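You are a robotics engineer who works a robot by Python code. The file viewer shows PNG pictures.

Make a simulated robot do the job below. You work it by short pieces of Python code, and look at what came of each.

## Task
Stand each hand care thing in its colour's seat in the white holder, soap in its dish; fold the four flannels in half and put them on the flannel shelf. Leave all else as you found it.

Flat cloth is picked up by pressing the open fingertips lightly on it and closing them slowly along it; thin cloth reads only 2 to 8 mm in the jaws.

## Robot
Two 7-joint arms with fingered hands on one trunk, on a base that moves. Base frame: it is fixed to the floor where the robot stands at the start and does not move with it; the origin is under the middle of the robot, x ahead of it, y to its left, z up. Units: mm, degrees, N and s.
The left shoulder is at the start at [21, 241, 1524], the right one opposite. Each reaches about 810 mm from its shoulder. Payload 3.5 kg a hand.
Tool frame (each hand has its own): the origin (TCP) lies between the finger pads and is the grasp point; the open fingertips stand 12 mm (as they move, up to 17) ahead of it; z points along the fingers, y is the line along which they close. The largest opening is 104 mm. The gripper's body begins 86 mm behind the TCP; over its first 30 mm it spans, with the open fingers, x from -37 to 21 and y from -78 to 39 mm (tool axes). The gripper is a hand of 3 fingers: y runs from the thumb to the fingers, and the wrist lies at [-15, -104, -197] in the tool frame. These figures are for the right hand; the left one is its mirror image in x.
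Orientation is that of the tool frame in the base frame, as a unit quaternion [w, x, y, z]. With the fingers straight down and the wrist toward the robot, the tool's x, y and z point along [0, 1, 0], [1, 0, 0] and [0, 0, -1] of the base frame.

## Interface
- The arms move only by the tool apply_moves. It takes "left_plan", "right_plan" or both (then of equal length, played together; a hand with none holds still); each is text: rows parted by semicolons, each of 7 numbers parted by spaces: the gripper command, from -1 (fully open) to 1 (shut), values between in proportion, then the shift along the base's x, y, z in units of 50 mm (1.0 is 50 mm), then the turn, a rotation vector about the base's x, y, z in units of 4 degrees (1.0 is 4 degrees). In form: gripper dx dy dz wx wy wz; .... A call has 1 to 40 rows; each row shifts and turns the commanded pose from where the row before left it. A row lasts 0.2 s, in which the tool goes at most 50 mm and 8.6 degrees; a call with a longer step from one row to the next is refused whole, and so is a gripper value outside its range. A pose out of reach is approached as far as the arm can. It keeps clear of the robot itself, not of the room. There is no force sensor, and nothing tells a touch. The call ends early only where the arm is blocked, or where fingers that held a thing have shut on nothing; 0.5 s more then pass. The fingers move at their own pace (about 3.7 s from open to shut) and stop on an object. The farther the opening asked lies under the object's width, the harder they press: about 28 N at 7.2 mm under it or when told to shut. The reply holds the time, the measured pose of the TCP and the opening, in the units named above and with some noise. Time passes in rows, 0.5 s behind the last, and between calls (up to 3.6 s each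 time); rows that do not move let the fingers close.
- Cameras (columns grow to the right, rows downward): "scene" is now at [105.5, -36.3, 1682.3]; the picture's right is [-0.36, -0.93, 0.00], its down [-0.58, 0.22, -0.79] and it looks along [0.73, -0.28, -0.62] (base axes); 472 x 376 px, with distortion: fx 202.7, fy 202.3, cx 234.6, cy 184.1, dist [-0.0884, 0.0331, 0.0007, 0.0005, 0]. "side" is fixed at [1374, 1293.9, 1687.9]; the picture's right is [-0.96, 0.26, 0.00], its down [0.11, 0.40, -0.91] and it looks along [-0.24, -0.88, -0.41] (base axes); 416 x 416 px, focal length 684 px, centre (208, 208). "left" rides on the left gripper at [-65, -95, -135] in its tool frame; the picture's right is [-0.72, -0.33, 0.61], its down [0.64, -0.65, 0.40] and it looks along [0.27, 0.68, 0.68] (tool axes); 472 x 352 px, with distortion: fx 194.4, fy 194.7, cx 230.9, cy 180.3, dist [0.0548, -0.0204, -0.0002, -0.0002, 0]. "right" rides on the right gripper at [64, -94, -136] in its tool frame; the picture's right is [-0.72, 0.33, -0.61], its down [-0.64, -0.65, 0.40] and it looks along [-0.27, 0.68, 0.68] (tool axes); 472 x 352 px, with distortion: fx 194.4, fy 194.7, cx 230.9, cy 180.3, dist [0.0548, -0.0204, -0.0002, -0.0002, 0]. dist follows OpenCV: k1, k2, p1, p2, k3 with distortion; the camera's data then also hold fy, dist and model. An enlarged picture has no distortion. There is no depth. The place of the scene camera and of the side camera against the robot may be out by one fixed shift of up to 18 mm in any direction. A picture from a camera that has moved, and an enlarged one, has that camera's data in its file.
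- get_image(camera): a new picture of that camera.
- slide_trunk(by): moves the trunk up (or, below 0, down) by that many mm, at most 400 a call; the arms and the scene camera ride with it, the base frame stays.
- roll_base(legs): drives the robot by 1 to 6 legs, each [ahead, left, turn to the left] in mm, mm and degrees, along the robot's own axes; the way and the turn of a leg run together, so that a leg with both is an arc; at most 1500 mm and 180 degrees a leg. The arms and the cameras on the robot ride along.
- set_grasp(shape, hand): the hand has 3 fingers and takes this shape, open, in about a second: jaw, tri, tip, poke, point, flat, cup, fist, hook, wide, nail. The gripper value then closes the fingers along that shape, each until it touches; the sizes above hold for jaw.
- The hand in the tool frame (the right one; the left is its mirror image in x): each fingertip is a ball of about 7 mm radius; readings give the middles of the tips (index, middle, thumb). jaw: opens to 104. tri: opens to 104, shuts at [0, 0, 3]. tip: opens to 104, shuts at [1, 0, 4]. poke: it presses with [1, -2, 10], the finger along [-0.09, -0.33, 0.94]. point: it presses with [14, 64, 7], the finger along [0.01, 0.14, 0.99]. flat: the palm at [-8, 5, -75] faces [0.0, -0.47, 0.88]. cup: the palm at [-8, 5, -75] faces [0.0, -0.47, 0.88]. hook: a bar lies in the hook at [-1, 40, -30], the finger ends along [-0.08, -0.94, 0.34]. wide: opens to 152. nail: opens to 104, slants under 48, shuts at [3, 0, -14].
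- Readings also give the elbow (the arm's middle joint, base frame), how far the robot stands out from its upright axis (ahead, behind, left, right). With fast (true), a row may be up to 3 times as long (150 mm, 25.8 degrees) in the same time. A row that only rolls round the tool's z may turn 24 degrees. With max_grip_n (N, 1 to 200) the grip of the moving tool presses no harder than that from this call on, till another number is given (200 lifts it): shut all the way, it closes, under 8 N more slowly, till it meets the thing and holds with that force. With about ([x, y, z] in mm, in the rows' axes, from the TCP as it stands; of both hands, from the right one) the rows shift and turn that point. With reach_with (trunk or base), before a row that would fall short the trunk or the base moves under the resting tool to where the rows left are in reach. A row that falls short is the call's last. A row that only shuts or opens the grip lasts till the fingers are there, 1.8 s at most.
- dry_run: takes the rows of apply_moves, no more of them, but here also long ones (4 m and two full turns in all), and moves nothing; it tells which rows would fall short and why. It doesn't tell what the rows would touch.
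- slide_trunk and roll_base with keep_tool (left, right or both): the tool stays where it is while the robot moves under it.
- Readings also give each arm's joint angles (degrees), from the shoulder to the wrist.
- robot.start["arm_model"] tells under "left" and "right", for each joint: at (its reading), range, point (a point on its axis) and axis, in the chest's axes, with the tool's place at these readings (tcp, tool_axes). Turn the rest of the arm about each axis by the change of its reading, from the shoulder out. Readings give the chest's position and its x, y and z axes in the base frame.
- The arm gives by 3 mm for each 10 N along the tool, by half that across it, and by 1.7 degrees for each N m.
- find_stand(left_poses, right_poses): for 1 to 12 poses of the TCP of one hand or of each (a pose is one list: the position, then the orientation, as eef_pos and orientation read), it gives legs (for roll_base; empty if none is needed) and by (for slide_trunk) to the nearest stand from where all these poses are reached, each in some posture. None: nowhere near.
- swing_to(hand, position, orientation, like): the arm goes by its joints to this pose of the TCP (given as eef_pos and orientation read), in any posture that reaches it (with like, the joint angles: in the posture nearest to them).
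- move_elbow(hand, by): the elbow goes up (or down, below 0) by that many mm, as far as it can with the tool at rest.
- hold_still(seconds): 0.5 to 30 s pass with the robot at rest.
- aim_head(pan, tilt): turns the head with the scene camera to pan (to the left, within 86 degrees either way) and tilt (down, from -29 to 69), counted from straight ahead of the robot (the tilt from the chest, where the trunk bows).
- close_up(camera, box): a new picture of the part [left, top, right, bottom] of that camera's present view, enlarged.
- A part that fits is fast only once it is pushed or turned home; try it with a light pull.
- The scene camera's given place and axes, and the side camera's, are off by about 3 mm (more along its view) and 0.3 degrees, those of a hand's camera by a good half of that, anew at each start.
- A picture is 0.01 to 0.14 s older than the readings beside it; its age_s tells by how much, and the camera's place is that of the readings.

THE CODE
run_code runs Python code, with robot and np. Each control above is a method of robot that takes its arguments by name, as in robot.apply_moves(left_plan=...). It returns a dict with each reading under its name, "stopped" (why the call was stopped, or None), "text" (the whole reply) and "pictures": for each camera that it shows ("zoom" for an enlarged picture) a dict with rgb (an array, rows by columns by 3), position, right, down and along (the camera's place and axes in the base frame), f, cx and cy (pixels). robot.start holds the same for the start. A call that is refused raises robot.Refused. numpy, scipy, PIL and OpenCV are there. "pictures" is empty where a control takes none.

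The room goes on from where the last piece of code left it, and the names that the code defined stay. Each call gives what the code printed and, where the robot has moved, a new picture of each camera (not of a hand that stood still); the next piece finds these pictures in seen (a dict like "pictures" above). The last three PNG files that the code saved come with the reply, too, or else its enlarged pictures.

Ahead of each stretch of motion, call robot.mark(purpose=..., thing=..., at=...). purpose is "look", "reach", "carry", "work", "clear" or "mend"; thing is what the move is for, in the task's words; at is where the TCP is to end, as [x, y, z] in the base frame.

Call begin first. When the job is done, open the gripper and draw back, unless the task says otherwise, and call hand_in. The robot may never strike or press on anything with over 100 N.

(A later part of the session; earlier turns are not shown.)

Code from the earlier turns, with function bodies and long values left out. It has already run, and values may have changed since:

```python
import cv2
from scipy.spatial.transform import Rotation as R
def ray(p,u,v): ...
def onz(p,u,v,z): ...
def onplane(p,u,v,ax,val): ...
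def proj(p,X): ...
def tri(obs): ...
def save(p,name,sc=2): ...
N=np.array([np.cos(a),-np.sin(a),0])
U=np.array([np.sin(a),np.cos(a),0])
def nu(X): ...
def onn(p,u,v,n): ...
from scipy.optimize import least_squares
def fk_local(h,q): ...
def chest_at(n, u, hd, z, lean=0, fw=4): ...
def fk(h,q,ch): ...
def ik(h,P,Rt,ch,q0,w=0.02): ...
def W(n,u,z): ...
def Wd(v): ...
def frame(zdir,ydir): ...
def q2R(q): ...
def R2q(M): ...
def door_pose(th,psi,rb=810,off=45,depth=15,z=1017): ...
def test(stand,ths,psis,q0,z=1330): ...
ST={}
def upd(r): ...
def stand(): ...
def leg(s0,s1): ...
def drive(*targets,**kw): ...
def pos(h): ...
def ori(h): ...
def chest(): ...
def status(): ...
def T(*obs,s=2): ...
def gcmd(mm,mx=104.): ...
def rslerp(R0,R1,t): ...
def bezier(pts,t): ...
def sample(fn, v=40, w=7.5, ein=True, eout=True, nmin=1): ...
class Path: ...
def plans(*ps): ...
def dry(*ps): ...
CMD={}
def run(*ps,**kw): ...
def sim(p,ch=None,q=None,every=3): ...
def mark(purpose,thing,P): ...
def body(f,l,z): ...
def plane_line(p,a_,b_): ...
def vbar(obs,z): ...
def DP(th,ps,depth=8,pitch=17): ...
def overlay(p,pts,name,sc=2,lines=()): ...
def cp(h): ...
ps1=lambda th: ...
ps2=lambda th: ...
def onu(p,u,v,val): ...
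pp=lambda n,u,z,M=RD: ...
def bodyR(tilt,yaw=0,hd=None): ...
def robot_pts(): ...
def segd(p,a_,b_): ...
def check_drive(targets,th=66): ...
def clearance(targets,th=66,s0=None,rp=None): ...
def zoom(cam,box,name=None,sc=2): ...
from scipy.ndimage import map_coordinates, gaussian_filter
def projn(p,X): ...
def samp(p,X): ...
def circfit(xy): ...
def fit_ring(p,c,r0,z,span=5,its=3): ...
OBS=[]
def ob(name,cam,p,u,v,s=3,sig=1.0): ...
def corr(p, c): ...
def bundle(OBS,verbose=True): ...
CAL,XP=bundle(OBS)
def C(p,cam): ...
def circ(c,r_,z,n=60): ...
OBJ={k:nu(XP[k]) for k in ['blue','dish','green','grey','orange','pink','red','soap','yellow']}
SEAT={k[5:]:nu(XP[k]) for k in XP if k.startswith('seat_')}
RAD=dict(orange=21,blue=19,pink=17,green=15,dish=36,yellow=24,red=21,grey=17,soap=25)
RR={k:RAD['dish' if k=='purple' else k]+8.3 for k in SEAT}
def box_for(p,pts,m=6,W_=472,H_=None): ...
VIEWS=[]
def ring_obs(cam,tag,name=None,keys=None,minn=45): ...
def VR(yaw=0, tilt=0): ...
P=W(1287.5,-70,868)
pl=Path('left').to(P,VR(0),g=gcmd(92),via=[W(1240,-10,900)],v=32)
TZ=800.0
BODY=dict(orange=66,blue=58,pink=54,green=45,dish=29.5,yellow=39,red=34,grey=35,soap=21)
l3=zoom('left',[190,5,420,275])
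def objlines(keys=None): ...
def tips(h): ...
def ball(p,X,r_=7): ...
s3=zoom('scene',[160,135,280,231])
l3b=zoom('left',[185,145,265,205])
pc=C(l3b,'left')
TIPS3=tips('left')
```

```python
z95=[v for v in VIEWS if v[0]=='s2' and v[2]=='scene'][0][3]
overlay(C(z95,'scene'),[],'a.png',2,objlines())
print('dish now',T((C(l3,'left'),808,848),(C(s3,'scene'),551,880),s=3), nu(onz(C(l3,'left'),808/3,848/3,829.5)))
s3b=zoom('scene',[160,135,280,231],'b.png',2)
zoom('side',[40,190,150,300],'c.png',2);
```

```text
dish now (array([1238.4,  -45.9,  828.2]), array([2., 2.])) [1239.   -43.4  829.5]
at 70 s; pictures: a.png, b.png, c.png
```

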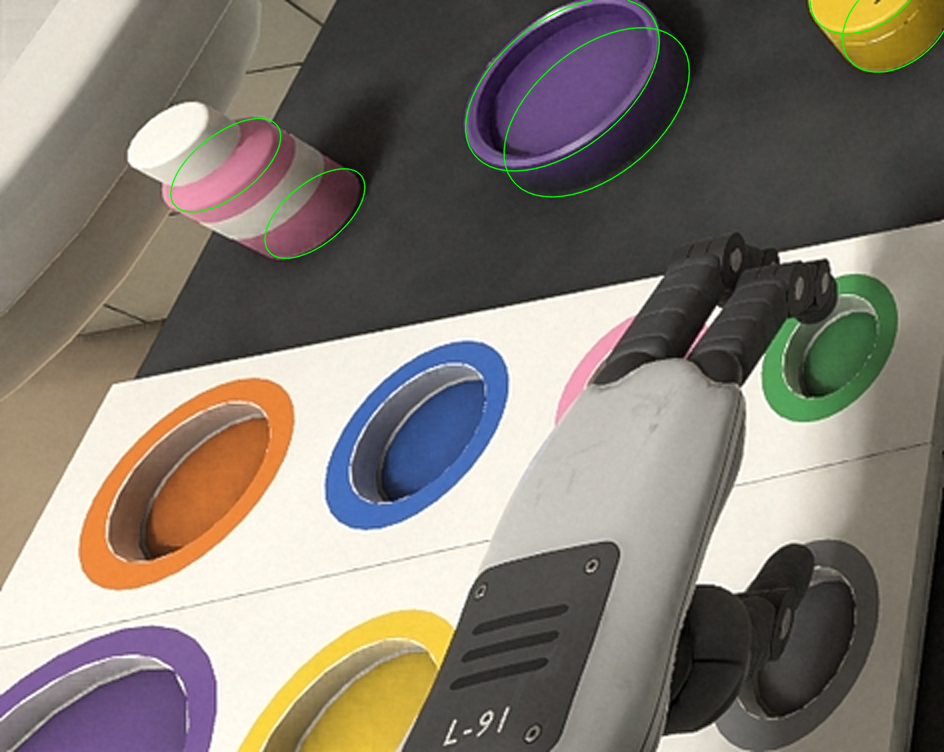

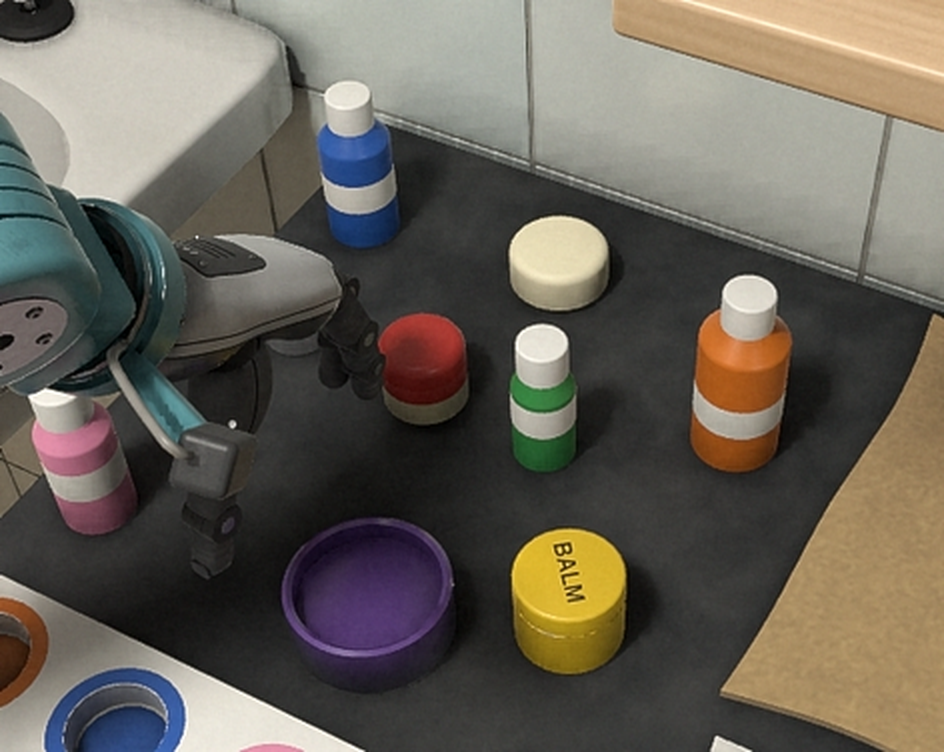

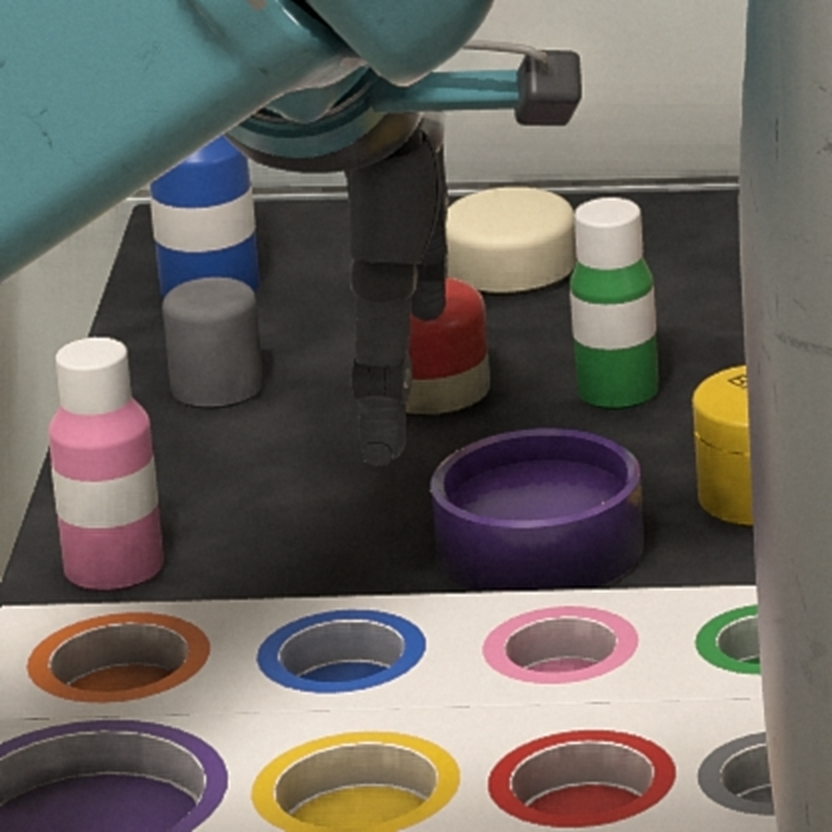

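```python
# groups: (name,cam,group,p,uv,sig)
O2=[(n_,cam,'s0',p,uv,sig) for n_,cam,p,uv,sig in OBS]
def camof(cam,p): 
    if cam=='scene' and nu(np.array(p['along']))[0]>0.1: return 'scene2'
    return cam
O2+=[(n_,camof(cam,p),'s0' if tag=='s1' else tag,p,uv,sig) for tag,n_,cam,p,uv,sig in VIEWS]
def ob2(name,cam,p,u,v,s=3,sig=1.0,g='s2'): O2.append((name,cam,g,p,np.array([u/s,v/s]),sig))
for n_,uv in dict(orange=(636,66),green=(533,408),tanFL=(1292,350)).items(): ob2(n_,'left',l3,*uv,sig=.7)
ob2('soap','left',l3,419,456,sig=2)
for n_,uv in dict(orange=(1125,437),green=(813,510),blue=(522,142),yellow=(853,857),tanFL=(1083,1040),tanBL=(1402,473)).items(): ob2(n_,'scene2',s3,*uv,sig=.7)
ob2('soap','scene2',s3,838,368,sig=1.5);ob2('red','scene2',s3,632,510,sig=1.5)
FIX=[('left',l3b,np.array([510,399])/2,TIPS3[0],4),('left',l3b,np.array([385,523])/2,TIPS3[1],4),('scene2',s3,np.array([549,574])/3,TIPS3[0],1.5),('scene2',s3,np.array([502,557])/3,TIPS3[1],1.5)]
PRI={'scene':(9,.3),'scene2':(9,.3),'left':(1.8,.2),'right':(1.8,.2),'side':(20,.6)}
def moved(p,g):
    c0=W(1091,537,0);Rz=R.from_rotvec([0,0,np.radians(g[2])]).as_matrix();q=dict(p)
    q['position']=Rz@(np.array(p['position'])-c0)+c0+[g[0],g[1],0]
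    for k in('right','down','along'):q[k]=Rz@q[k]
    return q
def bundle2():
    names=sorted({o[0] for o in O2});cams=list(PRI);nc=6*len(cams)
    X0=[XP[n_] for n_ in names]
    pics={}
    for o in O2: pics.setdefault(id(o[3]),[]).append(o)
    def f(x):
        Cc=x[:nc].reshape(-1,6);g=x[nc:nc+3];X=x[nc+3:].reshape(-1,3);r_=[]
        for os_ in pics.values():
            cam,grp,p=os_[0][1:4];pc=corr(p,Cc[cams.index(cam)])
            if grp=='s0' and cam!='side':pc=moved(pc,g)
            e=(projn(pc,X[[names.index(o[0]) for o in os_]])-np.array([o[4] for o in os_]))/np.array([[o[5]] for o in os_]);r_+=list(e.ravel())
        for cam,p,uv,Xf,sig in FIX: r_+=list((projn(corr(p,Cc[cams.index(cam)]),Xf)[0]-uv)/sig)
        for i,cam in enumerate(cams): r_+=list(Cc[i,:3]/PRI[cam][0])+list(Cc[i,3:]/PRI[cam][1])
        r_+=list(g/[3,3,.3])
        sz=np.array([X[i,2] for i,n_ in enumerate(names) if n_.startswith('seat_') or n_ in('hBR','hFR','hBL','hFL')]);r_+=list((sz-sz.mean())/.3)
        return np.array(r_)
    s=least_squares(f,np.r_[np.zeros(nc+3),np.ravel(X0)],loss='soft_l1')
    Cc=dict(zip(cams,s.x[:nc].reshape(-1,6)));X=dict(zip(names,s.x[nc+3:].reshape(-1,3)));e=f(s.x)
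    for c_ in Cc: print(c_,np.round(Cc[c_],2).tolist())
    print('stand',np.round(s.x[nc:nc+3],2).tolist(),'rms',np.sqrt(np.mean(e**2)))
    i=0
    for os_ in pics.values():
        ee=e[i:i+2*len(os_)].reshape(-1,2)*np.array([[o[5]] for o in os_]);i+=2*len(os_);print(os_[0][1],os_[0][2],len(os_),np.round(np.linalg.norm(ee,axis=1),1).tolist())
    print('fix',np.round(e[i:i+2*len(FIX)],1))
    return Cc,X
CAL,XP=bundle2()
OBJ={k:nu(XP[k]) for k in OBJ};SEAT={k:nu(XP['seat_'+k]) for k in SEAT}
print(OBJ);print(SEAT)
print('dish now',T((C(l3,'left'),808,848),(C(s3,'scene2'),551,880),s=3))
```

```text
scene [-0.27, 6.5, 5.92, 0.47, 0.04, -0.26]
scene2 [-0.82, 3.99, 8.84, 0.34, -0.11, -0.14]
left [-1.7, -3.23, 0.53, 0.15, 0.0, -0.21]
right [-0.38, 0.52, -3.05, -0.13, 0.36, -0.41]
side [0.89, 9.95, -3.06, -0.14, -0.03, 0.15]
stand [0.6, 0.38, -0.03] rms 0.4666635829277134
scene s0 12 [0.0, 0.0, 0.1, 0.1, 0.2, 0.1, 0.1, 0.1, 0.2, 0.8, 0.4, 0.2]
left s0 13 [0.1, 0.1, 0.1, 0.1, 0.2, 0.1, 0.1, 0.0, 0.5, 0.7, 0.3, 0.1, 0.4]
side s0 13 [0.1, 0.0, 0.0, 0.1, 0.1, 0.1, 0.1, 0.1, 0.4, 0.5, 0.8, 0.4, 0.7]
right s0 9 [0.3, 0.1, 0.4, 0.2, 1.6, 2.6, 0.6, 0.5, 0.7]
scene s0 11 [0.2, 0.7, 0.4, 0.1, 0.3, 0.9, 0.5, 0.6, 0.3, 0.5, 1.2]
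left s0 9 [0.5, 0.4, 0.6, 0.5, 0.9, 0.7, 1.6, 0.6, 0.3]
side s0 4 [0.5, 0.3, 0.5, 0.1]
side s0 5 [0.4, 0.1, 0.3, 0.7, 0.5]
scene s0 8 [0.1, 0.0, 0.0, 0.1, 0.1, 0.3, 0.1, 0.1]
left s0 6 [0.1, 0.1, 0.1, 0.0, 0.1, 0.1]
right s0 2 [0.6, 0.7]
scene s2 2 [0.1, 0.1]
left s2 4 [0.1, 0.2, 0.1, 0.1]
scene2 s2 6 [0.1, 0.1, 0.1, 0.1, 0.1, 0.1]
left s2 4 [0.7, 0.4, 0.4, 0.5]
scene2 s2 8 [0.4, 0.7, 0.5, 0.6, 1.2, 0.4, 0.7, 0.6]
fix [ 0.3  0.6 -1.2 -0.7  0.4  0.4 -0.  -0.5]
{'blue': array([1382.5, -268.8,  889. ]), 'dish': array([1286.2,  -69.8,  830.4]), 'green': array([1219.9, -171.5,  874.2]), 'grey': array([1369.1, -183.9,  837.8]), 'orange': array([1140.8, -217. ,  899.7]), 'pink': array([1388. ,  -46.8,  884.3]), 'red': array([1288.6, -176.7,  837.4]), 'soap': array([1266.9, -278.2,  824.3]), 'yellow': array([1163.2,  -86.1,  840.8])}
{'blue': array([1298.2,   49.9,  820. ]), 'green': array([1157.9,   51.3,  820.1]), 'grey': array([1151.8,  136.4,  820. ]), 'orange': array([1371.3,   49.2,  820. ]), 'pink': array([1226.1,   50.6,  820. ]), 'purple': array([1370.1,  134.2,  819.9]), 'red': array([1213.9,  135.8,  819.9]), 'yellow': array([1285.1,  135.1,  819.9])}
dish now (array([1237. ,  -43.1,  836.4]), array([1.5, 1.5]))
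at 70 s; pictures: none, as the robot has not moved
```

```python
HZ=820.0;TZ=801.4
TOP=dict(orange=98,blue=87.5,pink=83,green=73,dish=29.5,yellow=39.5,red=36,grey=36.5,soap=23)
BODY=dict(orange=67,blue=59,pink=55,green=46,dish=29.3,yellow=39,red=32,grey=33,soap=20.5)
ang=np.linspace(0,2*np.pi,72,endpoint=False);CS=np.c_[np.cos(ang),np.sin(ang),0*ang]
def solid(k,X,ax=None):
    r_=RAD[k];prof=[(r_-.6,0),(r_,1.2),(r_,BODY[k])]
    if k in('red','grey'):prof+=[(r_-1.2,BODY[k]+2.6),(r_-4,TOP[k])]
    if k=='soap':prof=[(r_-2,0),(r_,2.5),(r_,20.5),(r_-2,23)]
    if k=='dish':prof=[(r_-2,0),(r_,2.5),(r_,BODY[k])]
    if k in('orange','blue','pink','green'):prof+=[(11.5,TOP[k])]
    M=np.eye(3) if ax is None else ax
    return np.vstack([X+(CS*rr+[0,0,h])@M.T for rr,h in prof])
def contour(p,k,X,ax=None):
    uv=projn(p,solid(k,X,ax)).astype(np.float32);h=cv2.convexHull(uv)[:,0].astype(float)
    seg=np.roll(h,-1,0)-h;ln=np.linalg.norm(seg,axis=1);s=np.r_[0,np.cumsum(ln)];t=np.linspace(0,s[-1],140,endpoint=False);i=np.searchsorted(s,t,'right')-1
    P=h[i]+seg[i]*((t-s[i])/ln[i])[:,None];nr=np.c_[seg[i,1],-seg[i,0]]/ln[i,None]
    if ((P-P.mean(0))*nr).sum()<0:nr=-nr
    ok=np.ones(len(P),bool)
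    if k in('orange','blue','pink','green'):
        ub=projn(p,solid(k,X,ax)[:216]).astype(np.float32);hb=cv2.convexHull(ub)
        ut=projn(p,solid(k,X,ax)[216:]).astype(np.float32);ht=cv2.convexHull(ut)
        ok=np.array([max(cv2.pointPolygonTest(hb,tuple(map(float,q)),True),cv2.pointPolygonTest(ht,tuple(map(float,q)),True))>-.5 for q in P])
    return P[ok],nr[ok]
def edge_score(p,k,X,im,d,ax=None):
    P,nr=contour(p,k,X,ax)
    def S(Q): return np.stack([map_coordinates(im[...,c],[Q[:,1]-.5,Q[:,0]-.5],order=1,cval=np.nan) for c in range(3)],-1)
    df=np.linalg.norm(S(P+nr*d)-S(P-nr*d),axis=1);return np.nansum(np.sqrt(df+4))/len(P)
def fit_obj(views,k,X0,span=4,ax=None,dims=2):
    ims=[gaussian_filter(np.sqrt(np.array(p['rgb'],float))*16,(0.8,0.8,0)) for p in views]
    X=np.array(X0,float)
    for st,sp in([(2.5,span)] if span>5 else [])+[(1,min(span,4)),(.25,1)]:
        g=np.arange(-sp,sp+1e-6,st);best=(-1,None)
        for dn in g:
            for du in g:
                Y=X+N*dn+U*du;sc_=sum(edge_score(p,k,Y,im,max(1.,p['f']/np.linalg.norm(Y-p['position'])*max(st*.7,.5)),ax) for p,im in zip(views,ims))
                if sc_>best[0]:best=(sc_,Y)
        X=best[1]
    return X,best[0]/len(views)
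OBJ['dish']=np.array([1238,-43.5,831])
for k in OBJ:
    X0=W(OBJ[k][0],OBJ[k][1],TZ)
    print(k,OBJ[k],[(np.round(nu(X)[:2]-OBJ[k][:2],1),round(s_,1)) for X,s_ in [fit_obj([C(l3,'left')],k,X0),fit_obj([C(s3,'scene2')],k,X0)]])
```

```text
blue [1382.5 -268.8  889. ] [(array([-1.8,  0.7]), np.float64(3.8)), (array([-0.5,  0.5]), np.float64(7.1))]
dish [1238.   -43.5  831. ] [(array([ 2.3, -5. ]), np.float64(5.6)), (array([ 1.8, -5. ]), np.float64(6.8))]
green [1219.9 -171.5  874.2] [(array([ 0. , -0.5]), np.float64(7.0)), (array([0., 1.]), np.float64(8.7))]
grey [1369.1 -183.9  837.8] [(array([-3.2, -4.5]), np.float64(3.0)), (array([1.8, 2. ]), np.float64(4.1))]
orange [1140.8 -217.   899.7] [(array([-0.3, -0.2]), np.float64(6.5)), (array([-0. ,  0.2]), np.float64(9.1))]
pink [1388.   -46.8  884.3] [(array([-5., -5.]), np.float64(0.0)), (array([-0.8,  0.5]), np.float64(6.7))]
red [1288.6 -176.7  837.4] [(array([-0.5,  1. ]), np.float64(5.4)), (array([-0.2,  1. ]), np.float64(7.5))]
soap [1266.9 -278.2  824.3] [(array([ 0.8, -0.8]), np.float64(8.2)), (array([0.2, 0.8]), np.float64(10.3))]
yellow [1163.2  -86.1  840.8] [(array([-0.8,  0.5]), np.float64(7.5)), (array([-0.5,  1. ]), np.float64(10.0))]
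at 70 s; pictures: none, as the robot has not moved
```

```python
l4=zoom('left',[250,160,400,290]);s4=zoom('scene',[180,190,240,238])
for v in ([C(l4,'left')],[C(s4,'scene2')],[C(l4,'left'),C(s4,'scene2')]):
    X,s_=fit_obj(v,'dish',W(1240,-48,TZ),span=7.5);print(nu(X),s_)
OBJ['dish'][:2]=nu(X)[:2]
overlay(C(l4,'left'),[],'a.png',2,objlines(['dish']));overlay(C(s4,'scene2'),[],'b.png',2,objlines(['dish']))
```

```text
[1240.2  -49.2  801.4] 6.389149141697607
[1239.7  -48.5  801.4] 6.496643687697867
[1240.   -48.7  801.4] 6.256008365399184
at 70 s; pictures: a.png, b.png
```

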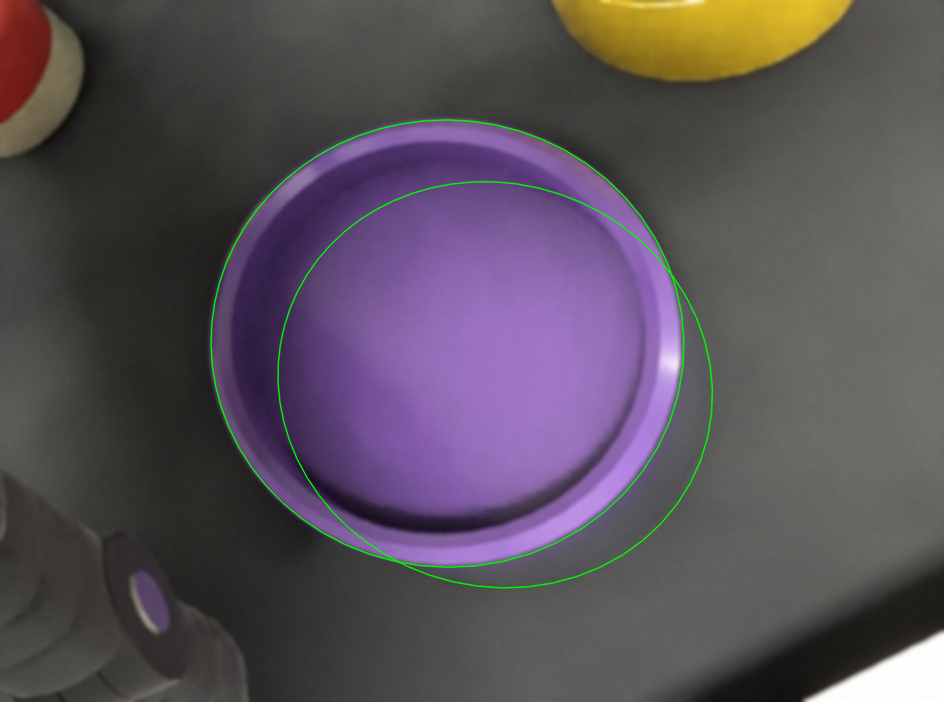

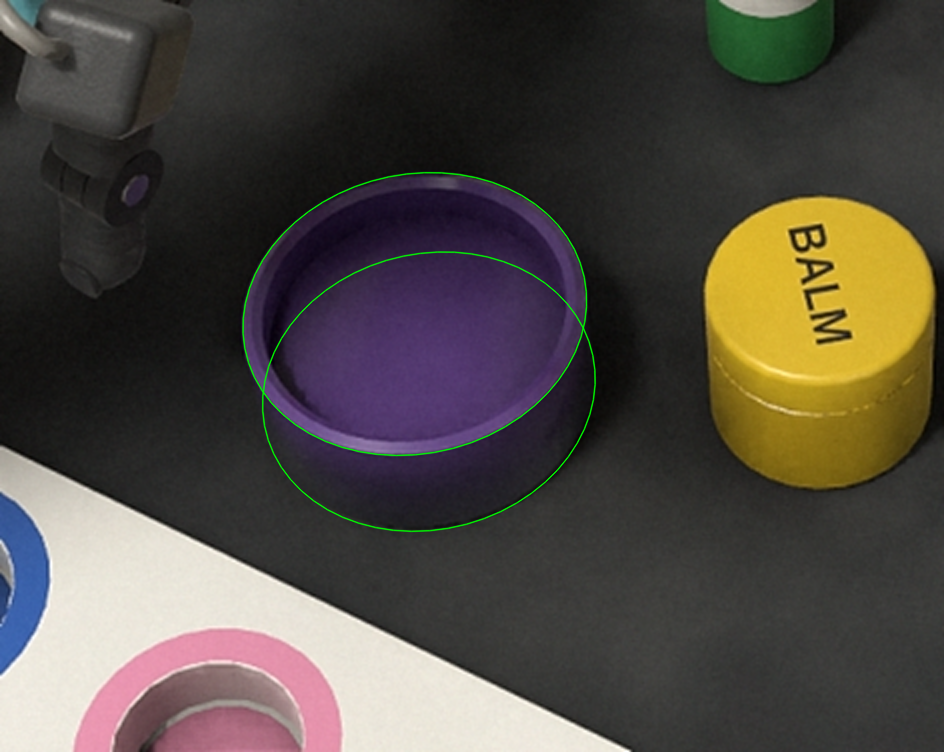

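```python
def tcp_for(k,xy,zb,gh,Rt,off=(1.2,0.3)):
    # TCP for thing k with its axis at xy, bottom at zb, TCP gh above its bottom
    return W(xy[0],xy[1],zb+gh)-Rt[:,0]*off[0]-Rt[:,1]*off[1]
def held_from_tips(h,k):
    t=np.array(ST[h+'_fingertips'])[:,:2]
    s=least_squares(lambda x:np.linalg.norm(t-x[:2],axis=1)-x[2],[0,0,RAD[k]+7]);return s.x
k='dish';gh=27;Rt=VR(30)
Pg=tcp_for(k,OBJ[k],TZ,gh,Rt)
pl=cp('left').to(Pg+[0,0,22],Rt,g=gcmd(88),via=[Pg+[0,0,45]],v=25,eout=False,rt=(0,.8)).to(Pg,v=12,ein=False)
dry(pl)
mark("reach","soap dish",Pg);run(pl)
z=zoom('scene',[175,180,245,238],'a.png');X,s_=fit_obj([C(z,'scene2')],k,W(*OBJ[k][:2],TZ));print(nu(X),s_)
if np.linalg.norm(nu(X)[:2]-OBJ[k][:2])<3:
    run(cp('left').wait(1,g=1),max_grip_n=10);print(ST['left_fingertips'],held_from_tips('left',k))
```

```text
7 rows: every row is in reach
left fingertips at the last pose, as now bent (base frame): [[1214.0, -353.0, 824.0], [1230.0, -348.0, 824.0], [1186.0, -250.0, 825.0]]
left 7 rows; at [1239.1  -48.7  828. ] err [ 0.2  0.3 -0.4] rot err 0.3 open 89.2
[1239.5  -48.5  801.4] 4.302576023288116
left 1 rows; at [1239.1  -48.6  828. ] err [ 0.3  0.5 -0.4] rot err 0.3 open 67.1
[[-6.0, 40.4, 4.1], [11.7, 39.1, 3.5], [-0.1, -40.7, 3.6]] [-0.1  0.1 40.8]
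at 74 s; pictures: scene, left, side, a.png
```

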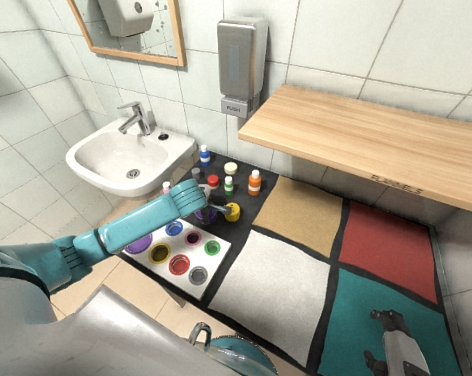

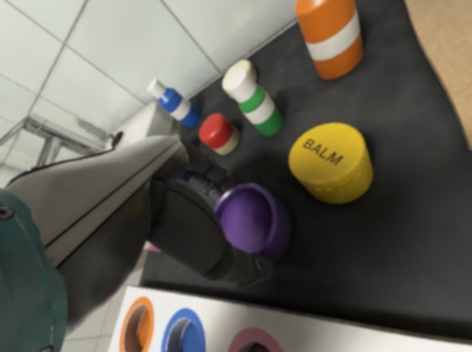

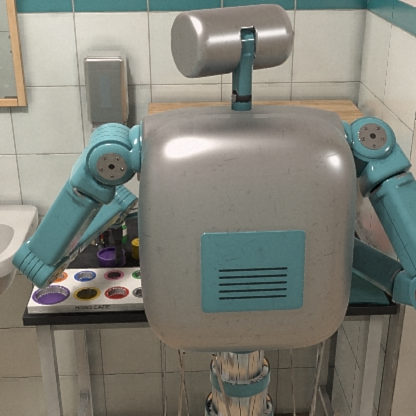

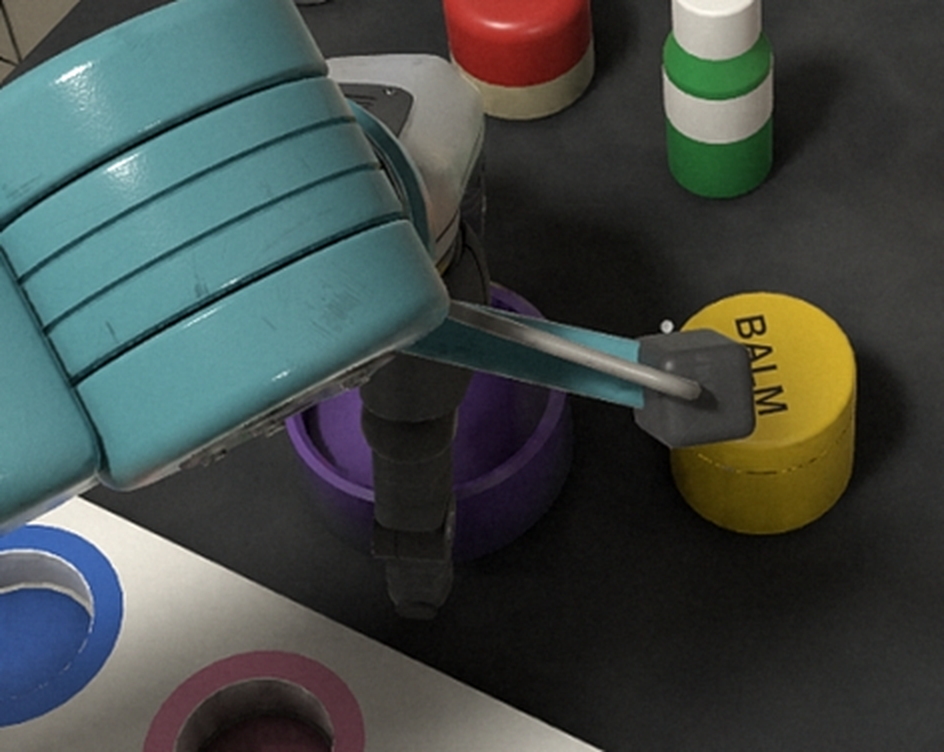

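```python
l5=zoom('left',[190,155,320,285]);pc=C(l5,'left')
X,s_=fit_obj([pc],'dish',W(*OBJ['dish'][:2],TZ));print(nu(X),s_)
overlay(pc,[],'a.png',2,[circ(nu(X),36,TZ),circ(nu(X),36,TZ+29.3)]+[ball(pc,Y) for Y in tips('left')])
z=zoom('side',[80,220,150,290]);overlay(C(z,'side'),[],'b.png',2,[circ(nu(X),36,TZ),circ(nu(X),36,TZ+29.3)])
```

```text
[1238.7  -48.3  801.4] 5.134917293010821
at 74 s; pictures: a.png, b.png
```

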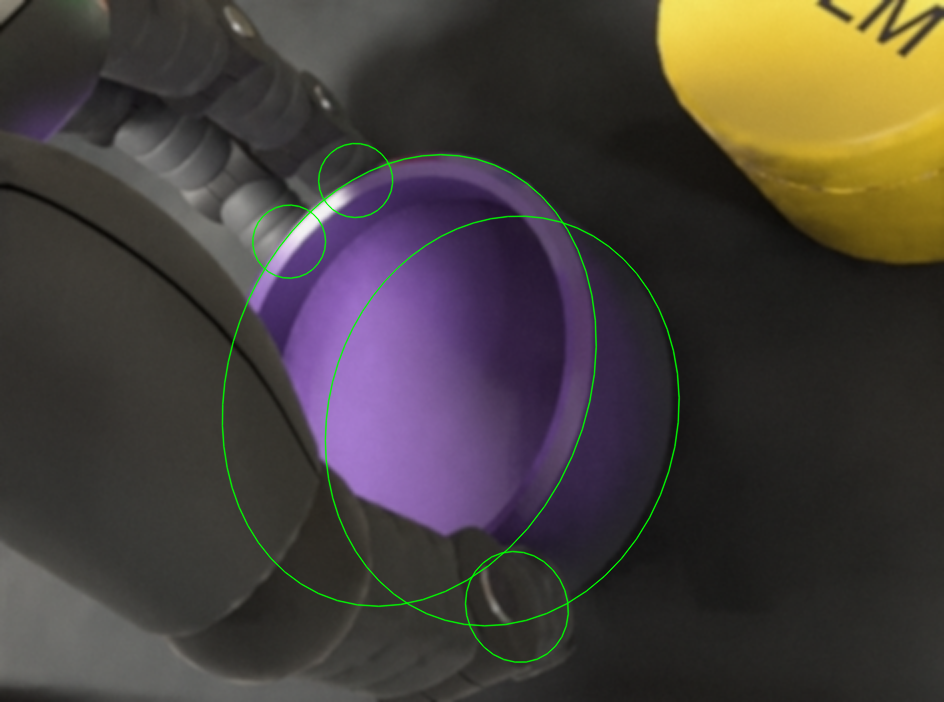

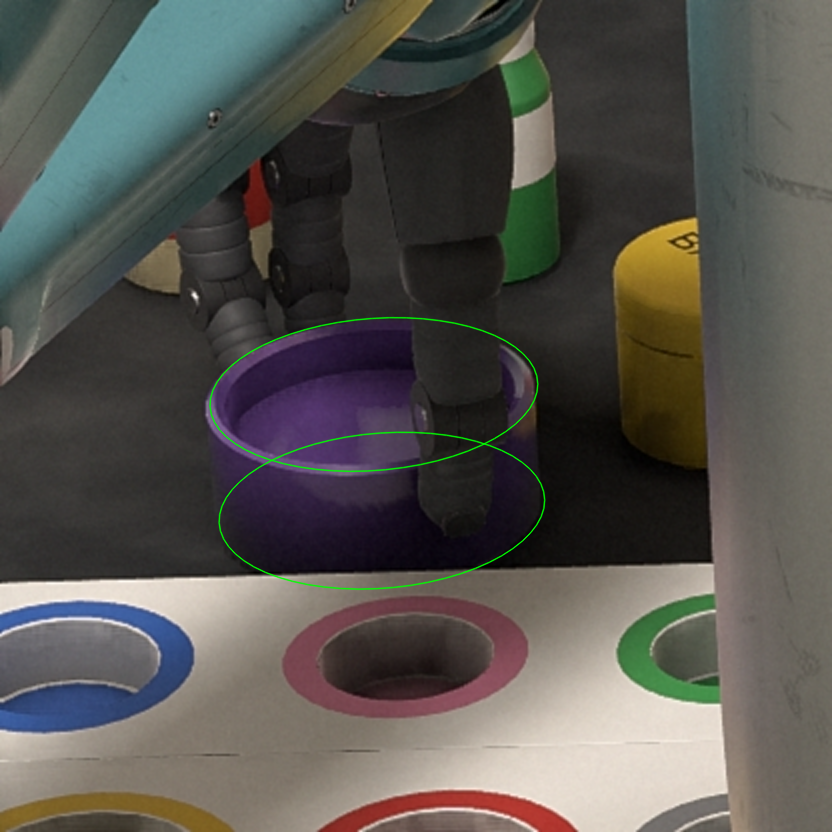

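```python
SK=lambda k:'purple' if k=='dish' else k
def carry_path(pl,k,gh,Rt,off,zc,vias=None,zb=None,v=38):
    P0=pl.end[0];Pe=tcp_for(k,SEAT[SK(k)],HZ+6 if zb is None else zb,gh,Rt,off)
    top=zc+gh;A=P0.copy();A[2]=top;B=Pe.copy();B[2]=top
    P1=P0+[0,0,14]
    pl.to(P1,v=14,eout=False)
    pl.to(Pe,Rt,via=[A+[0,0,10],*(vias or []),B+[0,0,10]],v=v,ein=False,rt=(.15,.85))
    return pl
def measure_held(k,gh,off,names=('a.png','b.png','c.png'),side=True):
    Rt=ori('left');X0=pos('left')+Rt[:,0]*off[0]+Rt[:,1]*off[1]-[0,0,gh];sk=SK(k);S=SEAT[sk]
    pts=np.vstack([solid(k,X0)[::6],circ(S,RR[sk],HZ,12)]);res={}
    for cam,cal,nm in zip(('left','scene','side'),('left','scene2','side'),names):
        if cam=='side' and not side: continue
        p=C(robot.get_image(camera=cam)['pictures'][cam],cal);z=C(zoom(cam,box_for(p,pts,8)),cal)
        X,s_=fit_obj([z],k,X0)
        f=fit_ring(z,S[:2],RR[sk],HZ,span=4)
        print(cam,'thing-seat',np.round(nu(X)[:2]-S[:2],1),'score %.1f'%s_,'ring',None if f is None else (np.round(f[0]-S[:2],1),round(f[1]-RR[sk],1),f[2],round(f[3],2)))
        Xn=nu(X);overlay(z,[],nm,2,[circ(Xn,RAD[k],Xn[2]),circ(Xn,RAD[k],Xn[2]+BODY[k]),circ(S,RAD[k]+1.5,HZ)]);res[cam]=Xn[:2]-S[:2]
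    t=held_from_tips('left',k);print('tips',t,'-> thing-seat',np.round(nu(pos('left')+Rt[:,0]*t[0]+Rt[:,1]*t[1])[:2]-S[:2],1),'bottom z %.1f'%X0[2])
    return res
off=(-0.3,0.0);Rs=VR(15)
pl=carry_path(cp('left'),'dish',gh,Rs,off,850)
dry(pl);mark("carry","soap dish",pl.end[0]);run(pl)
m=measure_held('dish',gh,off)
```

```text
9 rows: every row is in reach
left fingertips at the last pose, as now bent (base frame): [[1366.0, -189.0, 849.0], [1383.0, -187.0, 849.0], [1367.0, -108.0, 850.0]]
left 9 rows; at [1370.8  134.3  853.3] err [0.4 0.  0.3] rot err 0.3 open 65.0
left thing-seat [0.2 1.5] score 5.6 ring None
scene thing-seat [0.4 1.8] score 6.8 ring None
side thing-seat [0.9 3.8] score 7.0 ring (array([-0. ,  0.1]), np.float64(0.3), 24, 0.05)
tips [ 3.  -0.4 40.4] -> thing-seat [3.5 1.3] bottom z 826.3
at 76 s; pictures: scene, left, side, a.png, b.png, c.png
```

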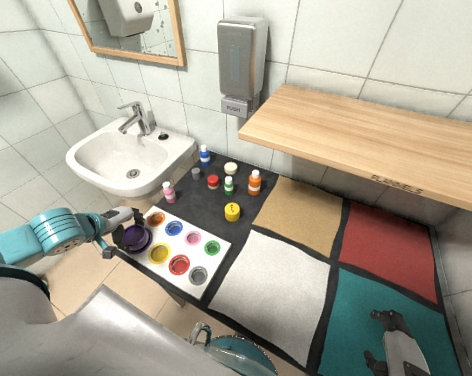

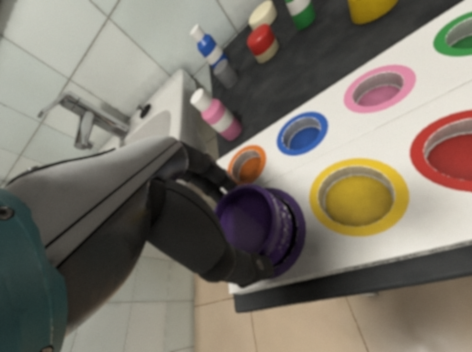

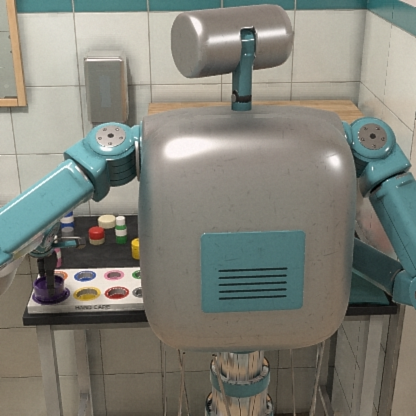

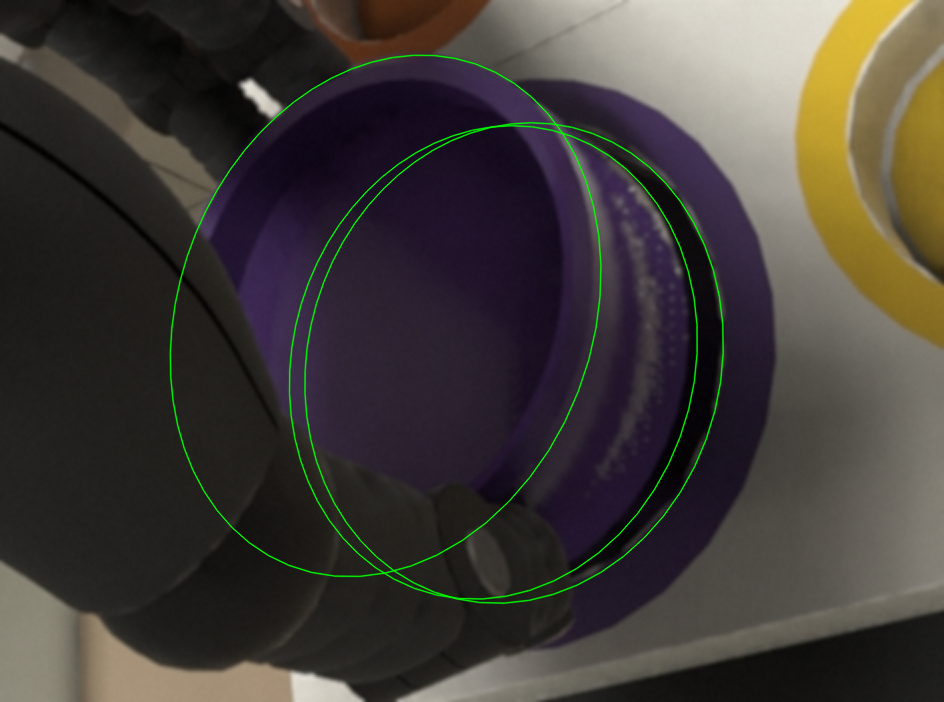

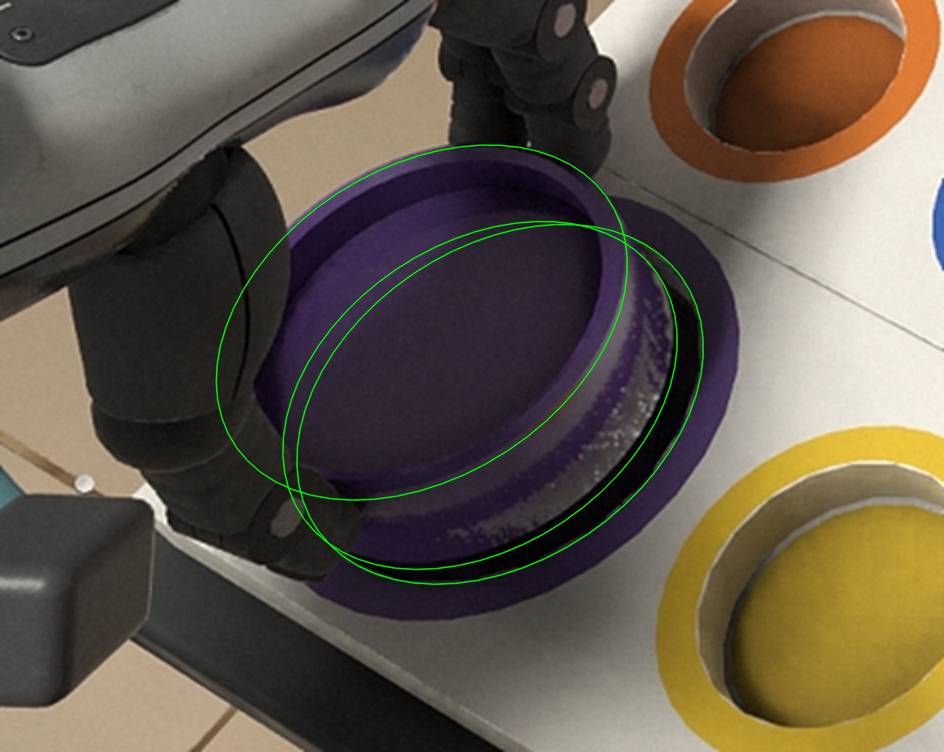

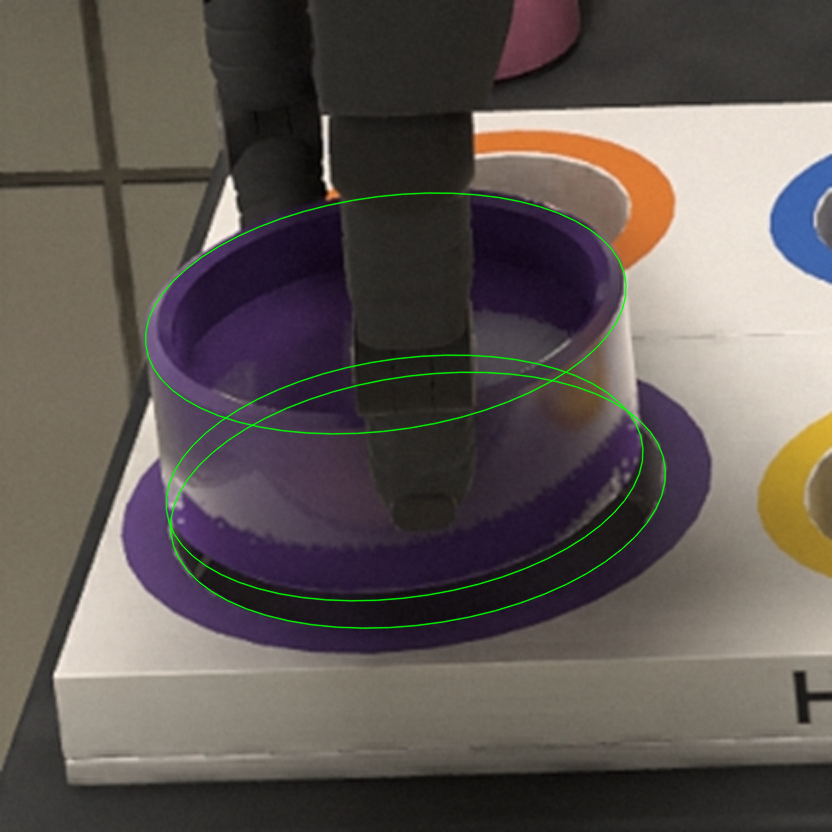

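```python
def insert(k,gh,d,zt=None):
    P0,Rt,_=CMD['left'];P1=P0-W(d[0],d[1],0)-[0,0,3]
    zt=max(HZ-16+gh+0.3,HZ+13.5) if zt is None else zt
    P2=P1.copy();P2[2]=zt
    mark("carry",NAME[k],P2)
    run(cp('left').to(P1,v=5,eout=False).to(P2,v=6,ein=False))
    e=nu(pos('left')-P2);rot=np.degrees(R.from_matrix(ori('left')@Rt.T).magnitude());print(ST['left_fingertips'])
    return e[2]<1.2 and rot<1.0
NAME=dict(dish='soap dish',soap='soap',yellow='yellow balm tin',red='red nail brush',grey='grey pumice',pink='pink bottle',green='green bottle',blue='blue bottle',orange='orange bottle')
NAME['red']='red hand care thing';NAME['grey']='grey hand care thing'
ok=insert('dish',gh,(0.5,1.5));print(ok)
z=C(zoom('side',[20,262,90,322]),'side');overlay(z,[],'a.png',2,[circ(SEAT['purple'],36,pos('left')[2]-gh+29.3)])
z=C(zoom('left',[190,165,320,285]),'left');overlay(z,[],'b.png',2,[circ(SEAT['purple'],36,pos('left')[2]-gh+29.3)])
```

```text
left 5 rows; at [1370.6  133.   833.5] err [0.7 0.2 0. ] rot err 0.4 open 65.0
[[-6.9, 38.8, 3.9], [11.7, 39.1, 3.5], [-0.1, -40.7, 3.6]]
True
at 77 s; pictures: scene, left, side, a.png, b.png
```

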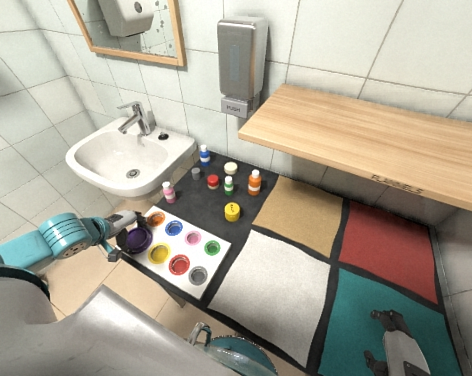

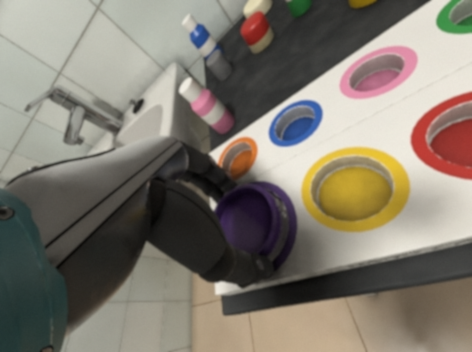

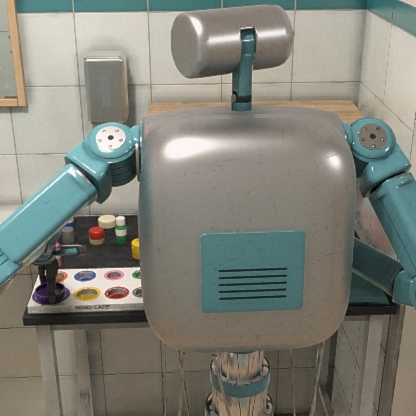

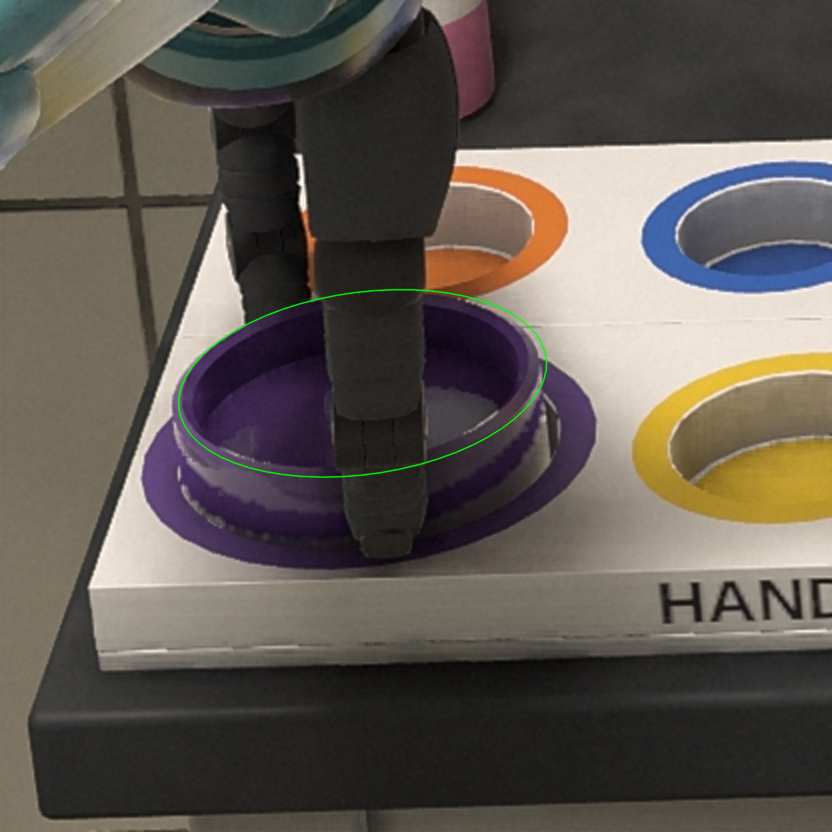

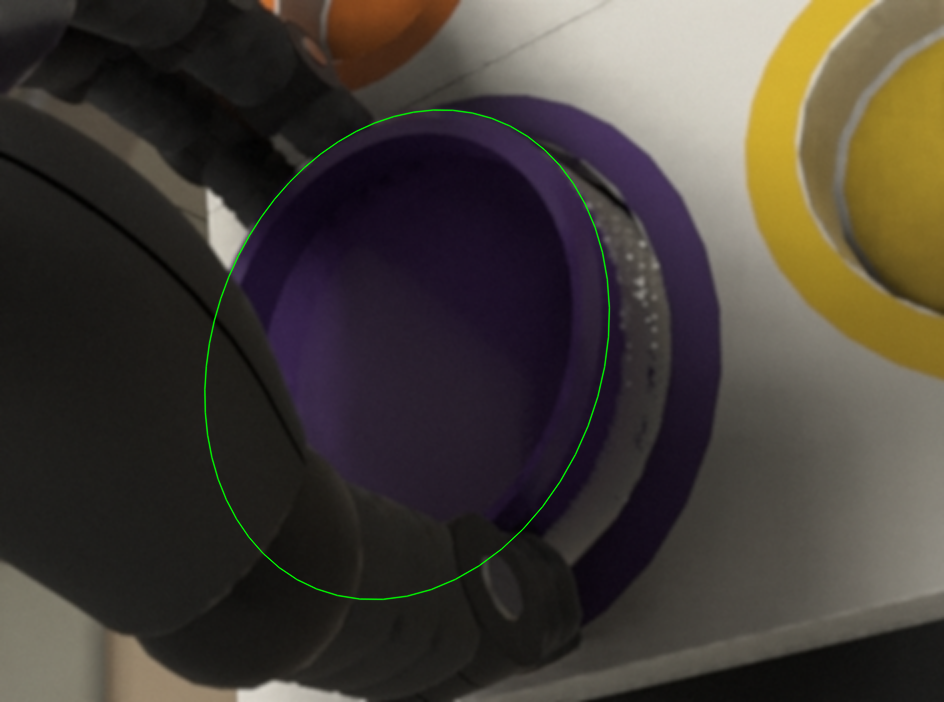

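```python
GH=dict(yellow=29.5,red=29.5,grey=29.5,soap=19,pink=48,green=40,blue=52,orange=60)
YAW=dict(yellow=-8,red=0,grey=-25,soap=5,pink=-10,green=-10,blue=15,orange=-25)
def release(k,extra=14,up=None):
    P,Rt,_=CMD['left'];up=TOP[k]+HZ-16+20-P[2] if up is None else up
    mark("clear",NAME[k],P+[0,0,up])
    run(cp('left').wait(1,g=gcmd(2*RAD[k]+extra)))
    return cp('left').to(P+[0,0,up],v=22,eout=False)
def approach(pl,k,zc,vias=None,pre=None,extra=17,Rt=None):
    Rt=VR(YAW[k]) if Rt is None else Rt;Pg=tcp_for(k,OBJ[k],TZ,GH[k],Rt,(0.5,0.2))
    Pp=Pg.copy();Pp[2]=TZ+TOP[k]+21 if pre is None else pre
    A=pl.end[0].copy();A[2]=zc;B=Pp.copy();B[2]=zc
    pl.to(Pp,Rt,g=gcmd(2*RAD[k]+extra),via=[A,*(vias or []),B],v=40,ein=False,gt=(.15,.3),rt=(.1,.9))
    return pl
def look_obj(k,names=('a.png','b.png')):
    X0=W(*OBJ[k][:2],TZ);out=[]
    for cam,cal,nm in zip(('left','scene'),('left','scene2'),names):
        p=C(robot.get_image(camera=cam)['pictures'][cam],cal);z=C(zoom(cam,box_for(p,solid(k,X0)[::6],14)),cal)
        X,s_=fit_obj([z],k,X0);Xn=nu(X);print(cam,k,Xn[:2],'d',np.round(Xn[:2]-OBJ[k][:2],1),'score %.1f'%s_)
        overlay(z,[],nm,1 if len(names)>2 else 2,[circ(Xn,RAD[k],TZ),circ(Xn,RAD[k],TZ+BODY[k])]);out.append((Xn[:2],s_))
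    return out
pl=release('dish');approach(pl,'yellow',885)
r=dry(pl);mark("reach",NAME['yellow'],pl.end[0]);run(pl)
lo=look_obj('yellow')
```

```text
left 1 rows; at [1370.6  132.9  833.6] err [0.7 0.1 0.1] rot err 0.4 open 86.3
10 rows: every row is in reach
left fingertips at the last pose, as now bent (base frame): [[1099.0, -366.0, 858.0], [1115.0, -371.0, 858.0], [1139.0, -272.0, 859.0]]
left 10 rows; at [1162.8  -85.9  862.2] err [ 0.2 -0.1  0.3] rot err 0.3 open 66.0
left yellow [1162.7  -85.1] d [-0.5  1. ] score 7.6
scene yellow [1162.7  -85.1] d [-0.5  1. ] score 8.0
at 81 s; pictures: scene, left, side, a.png, b.png
```

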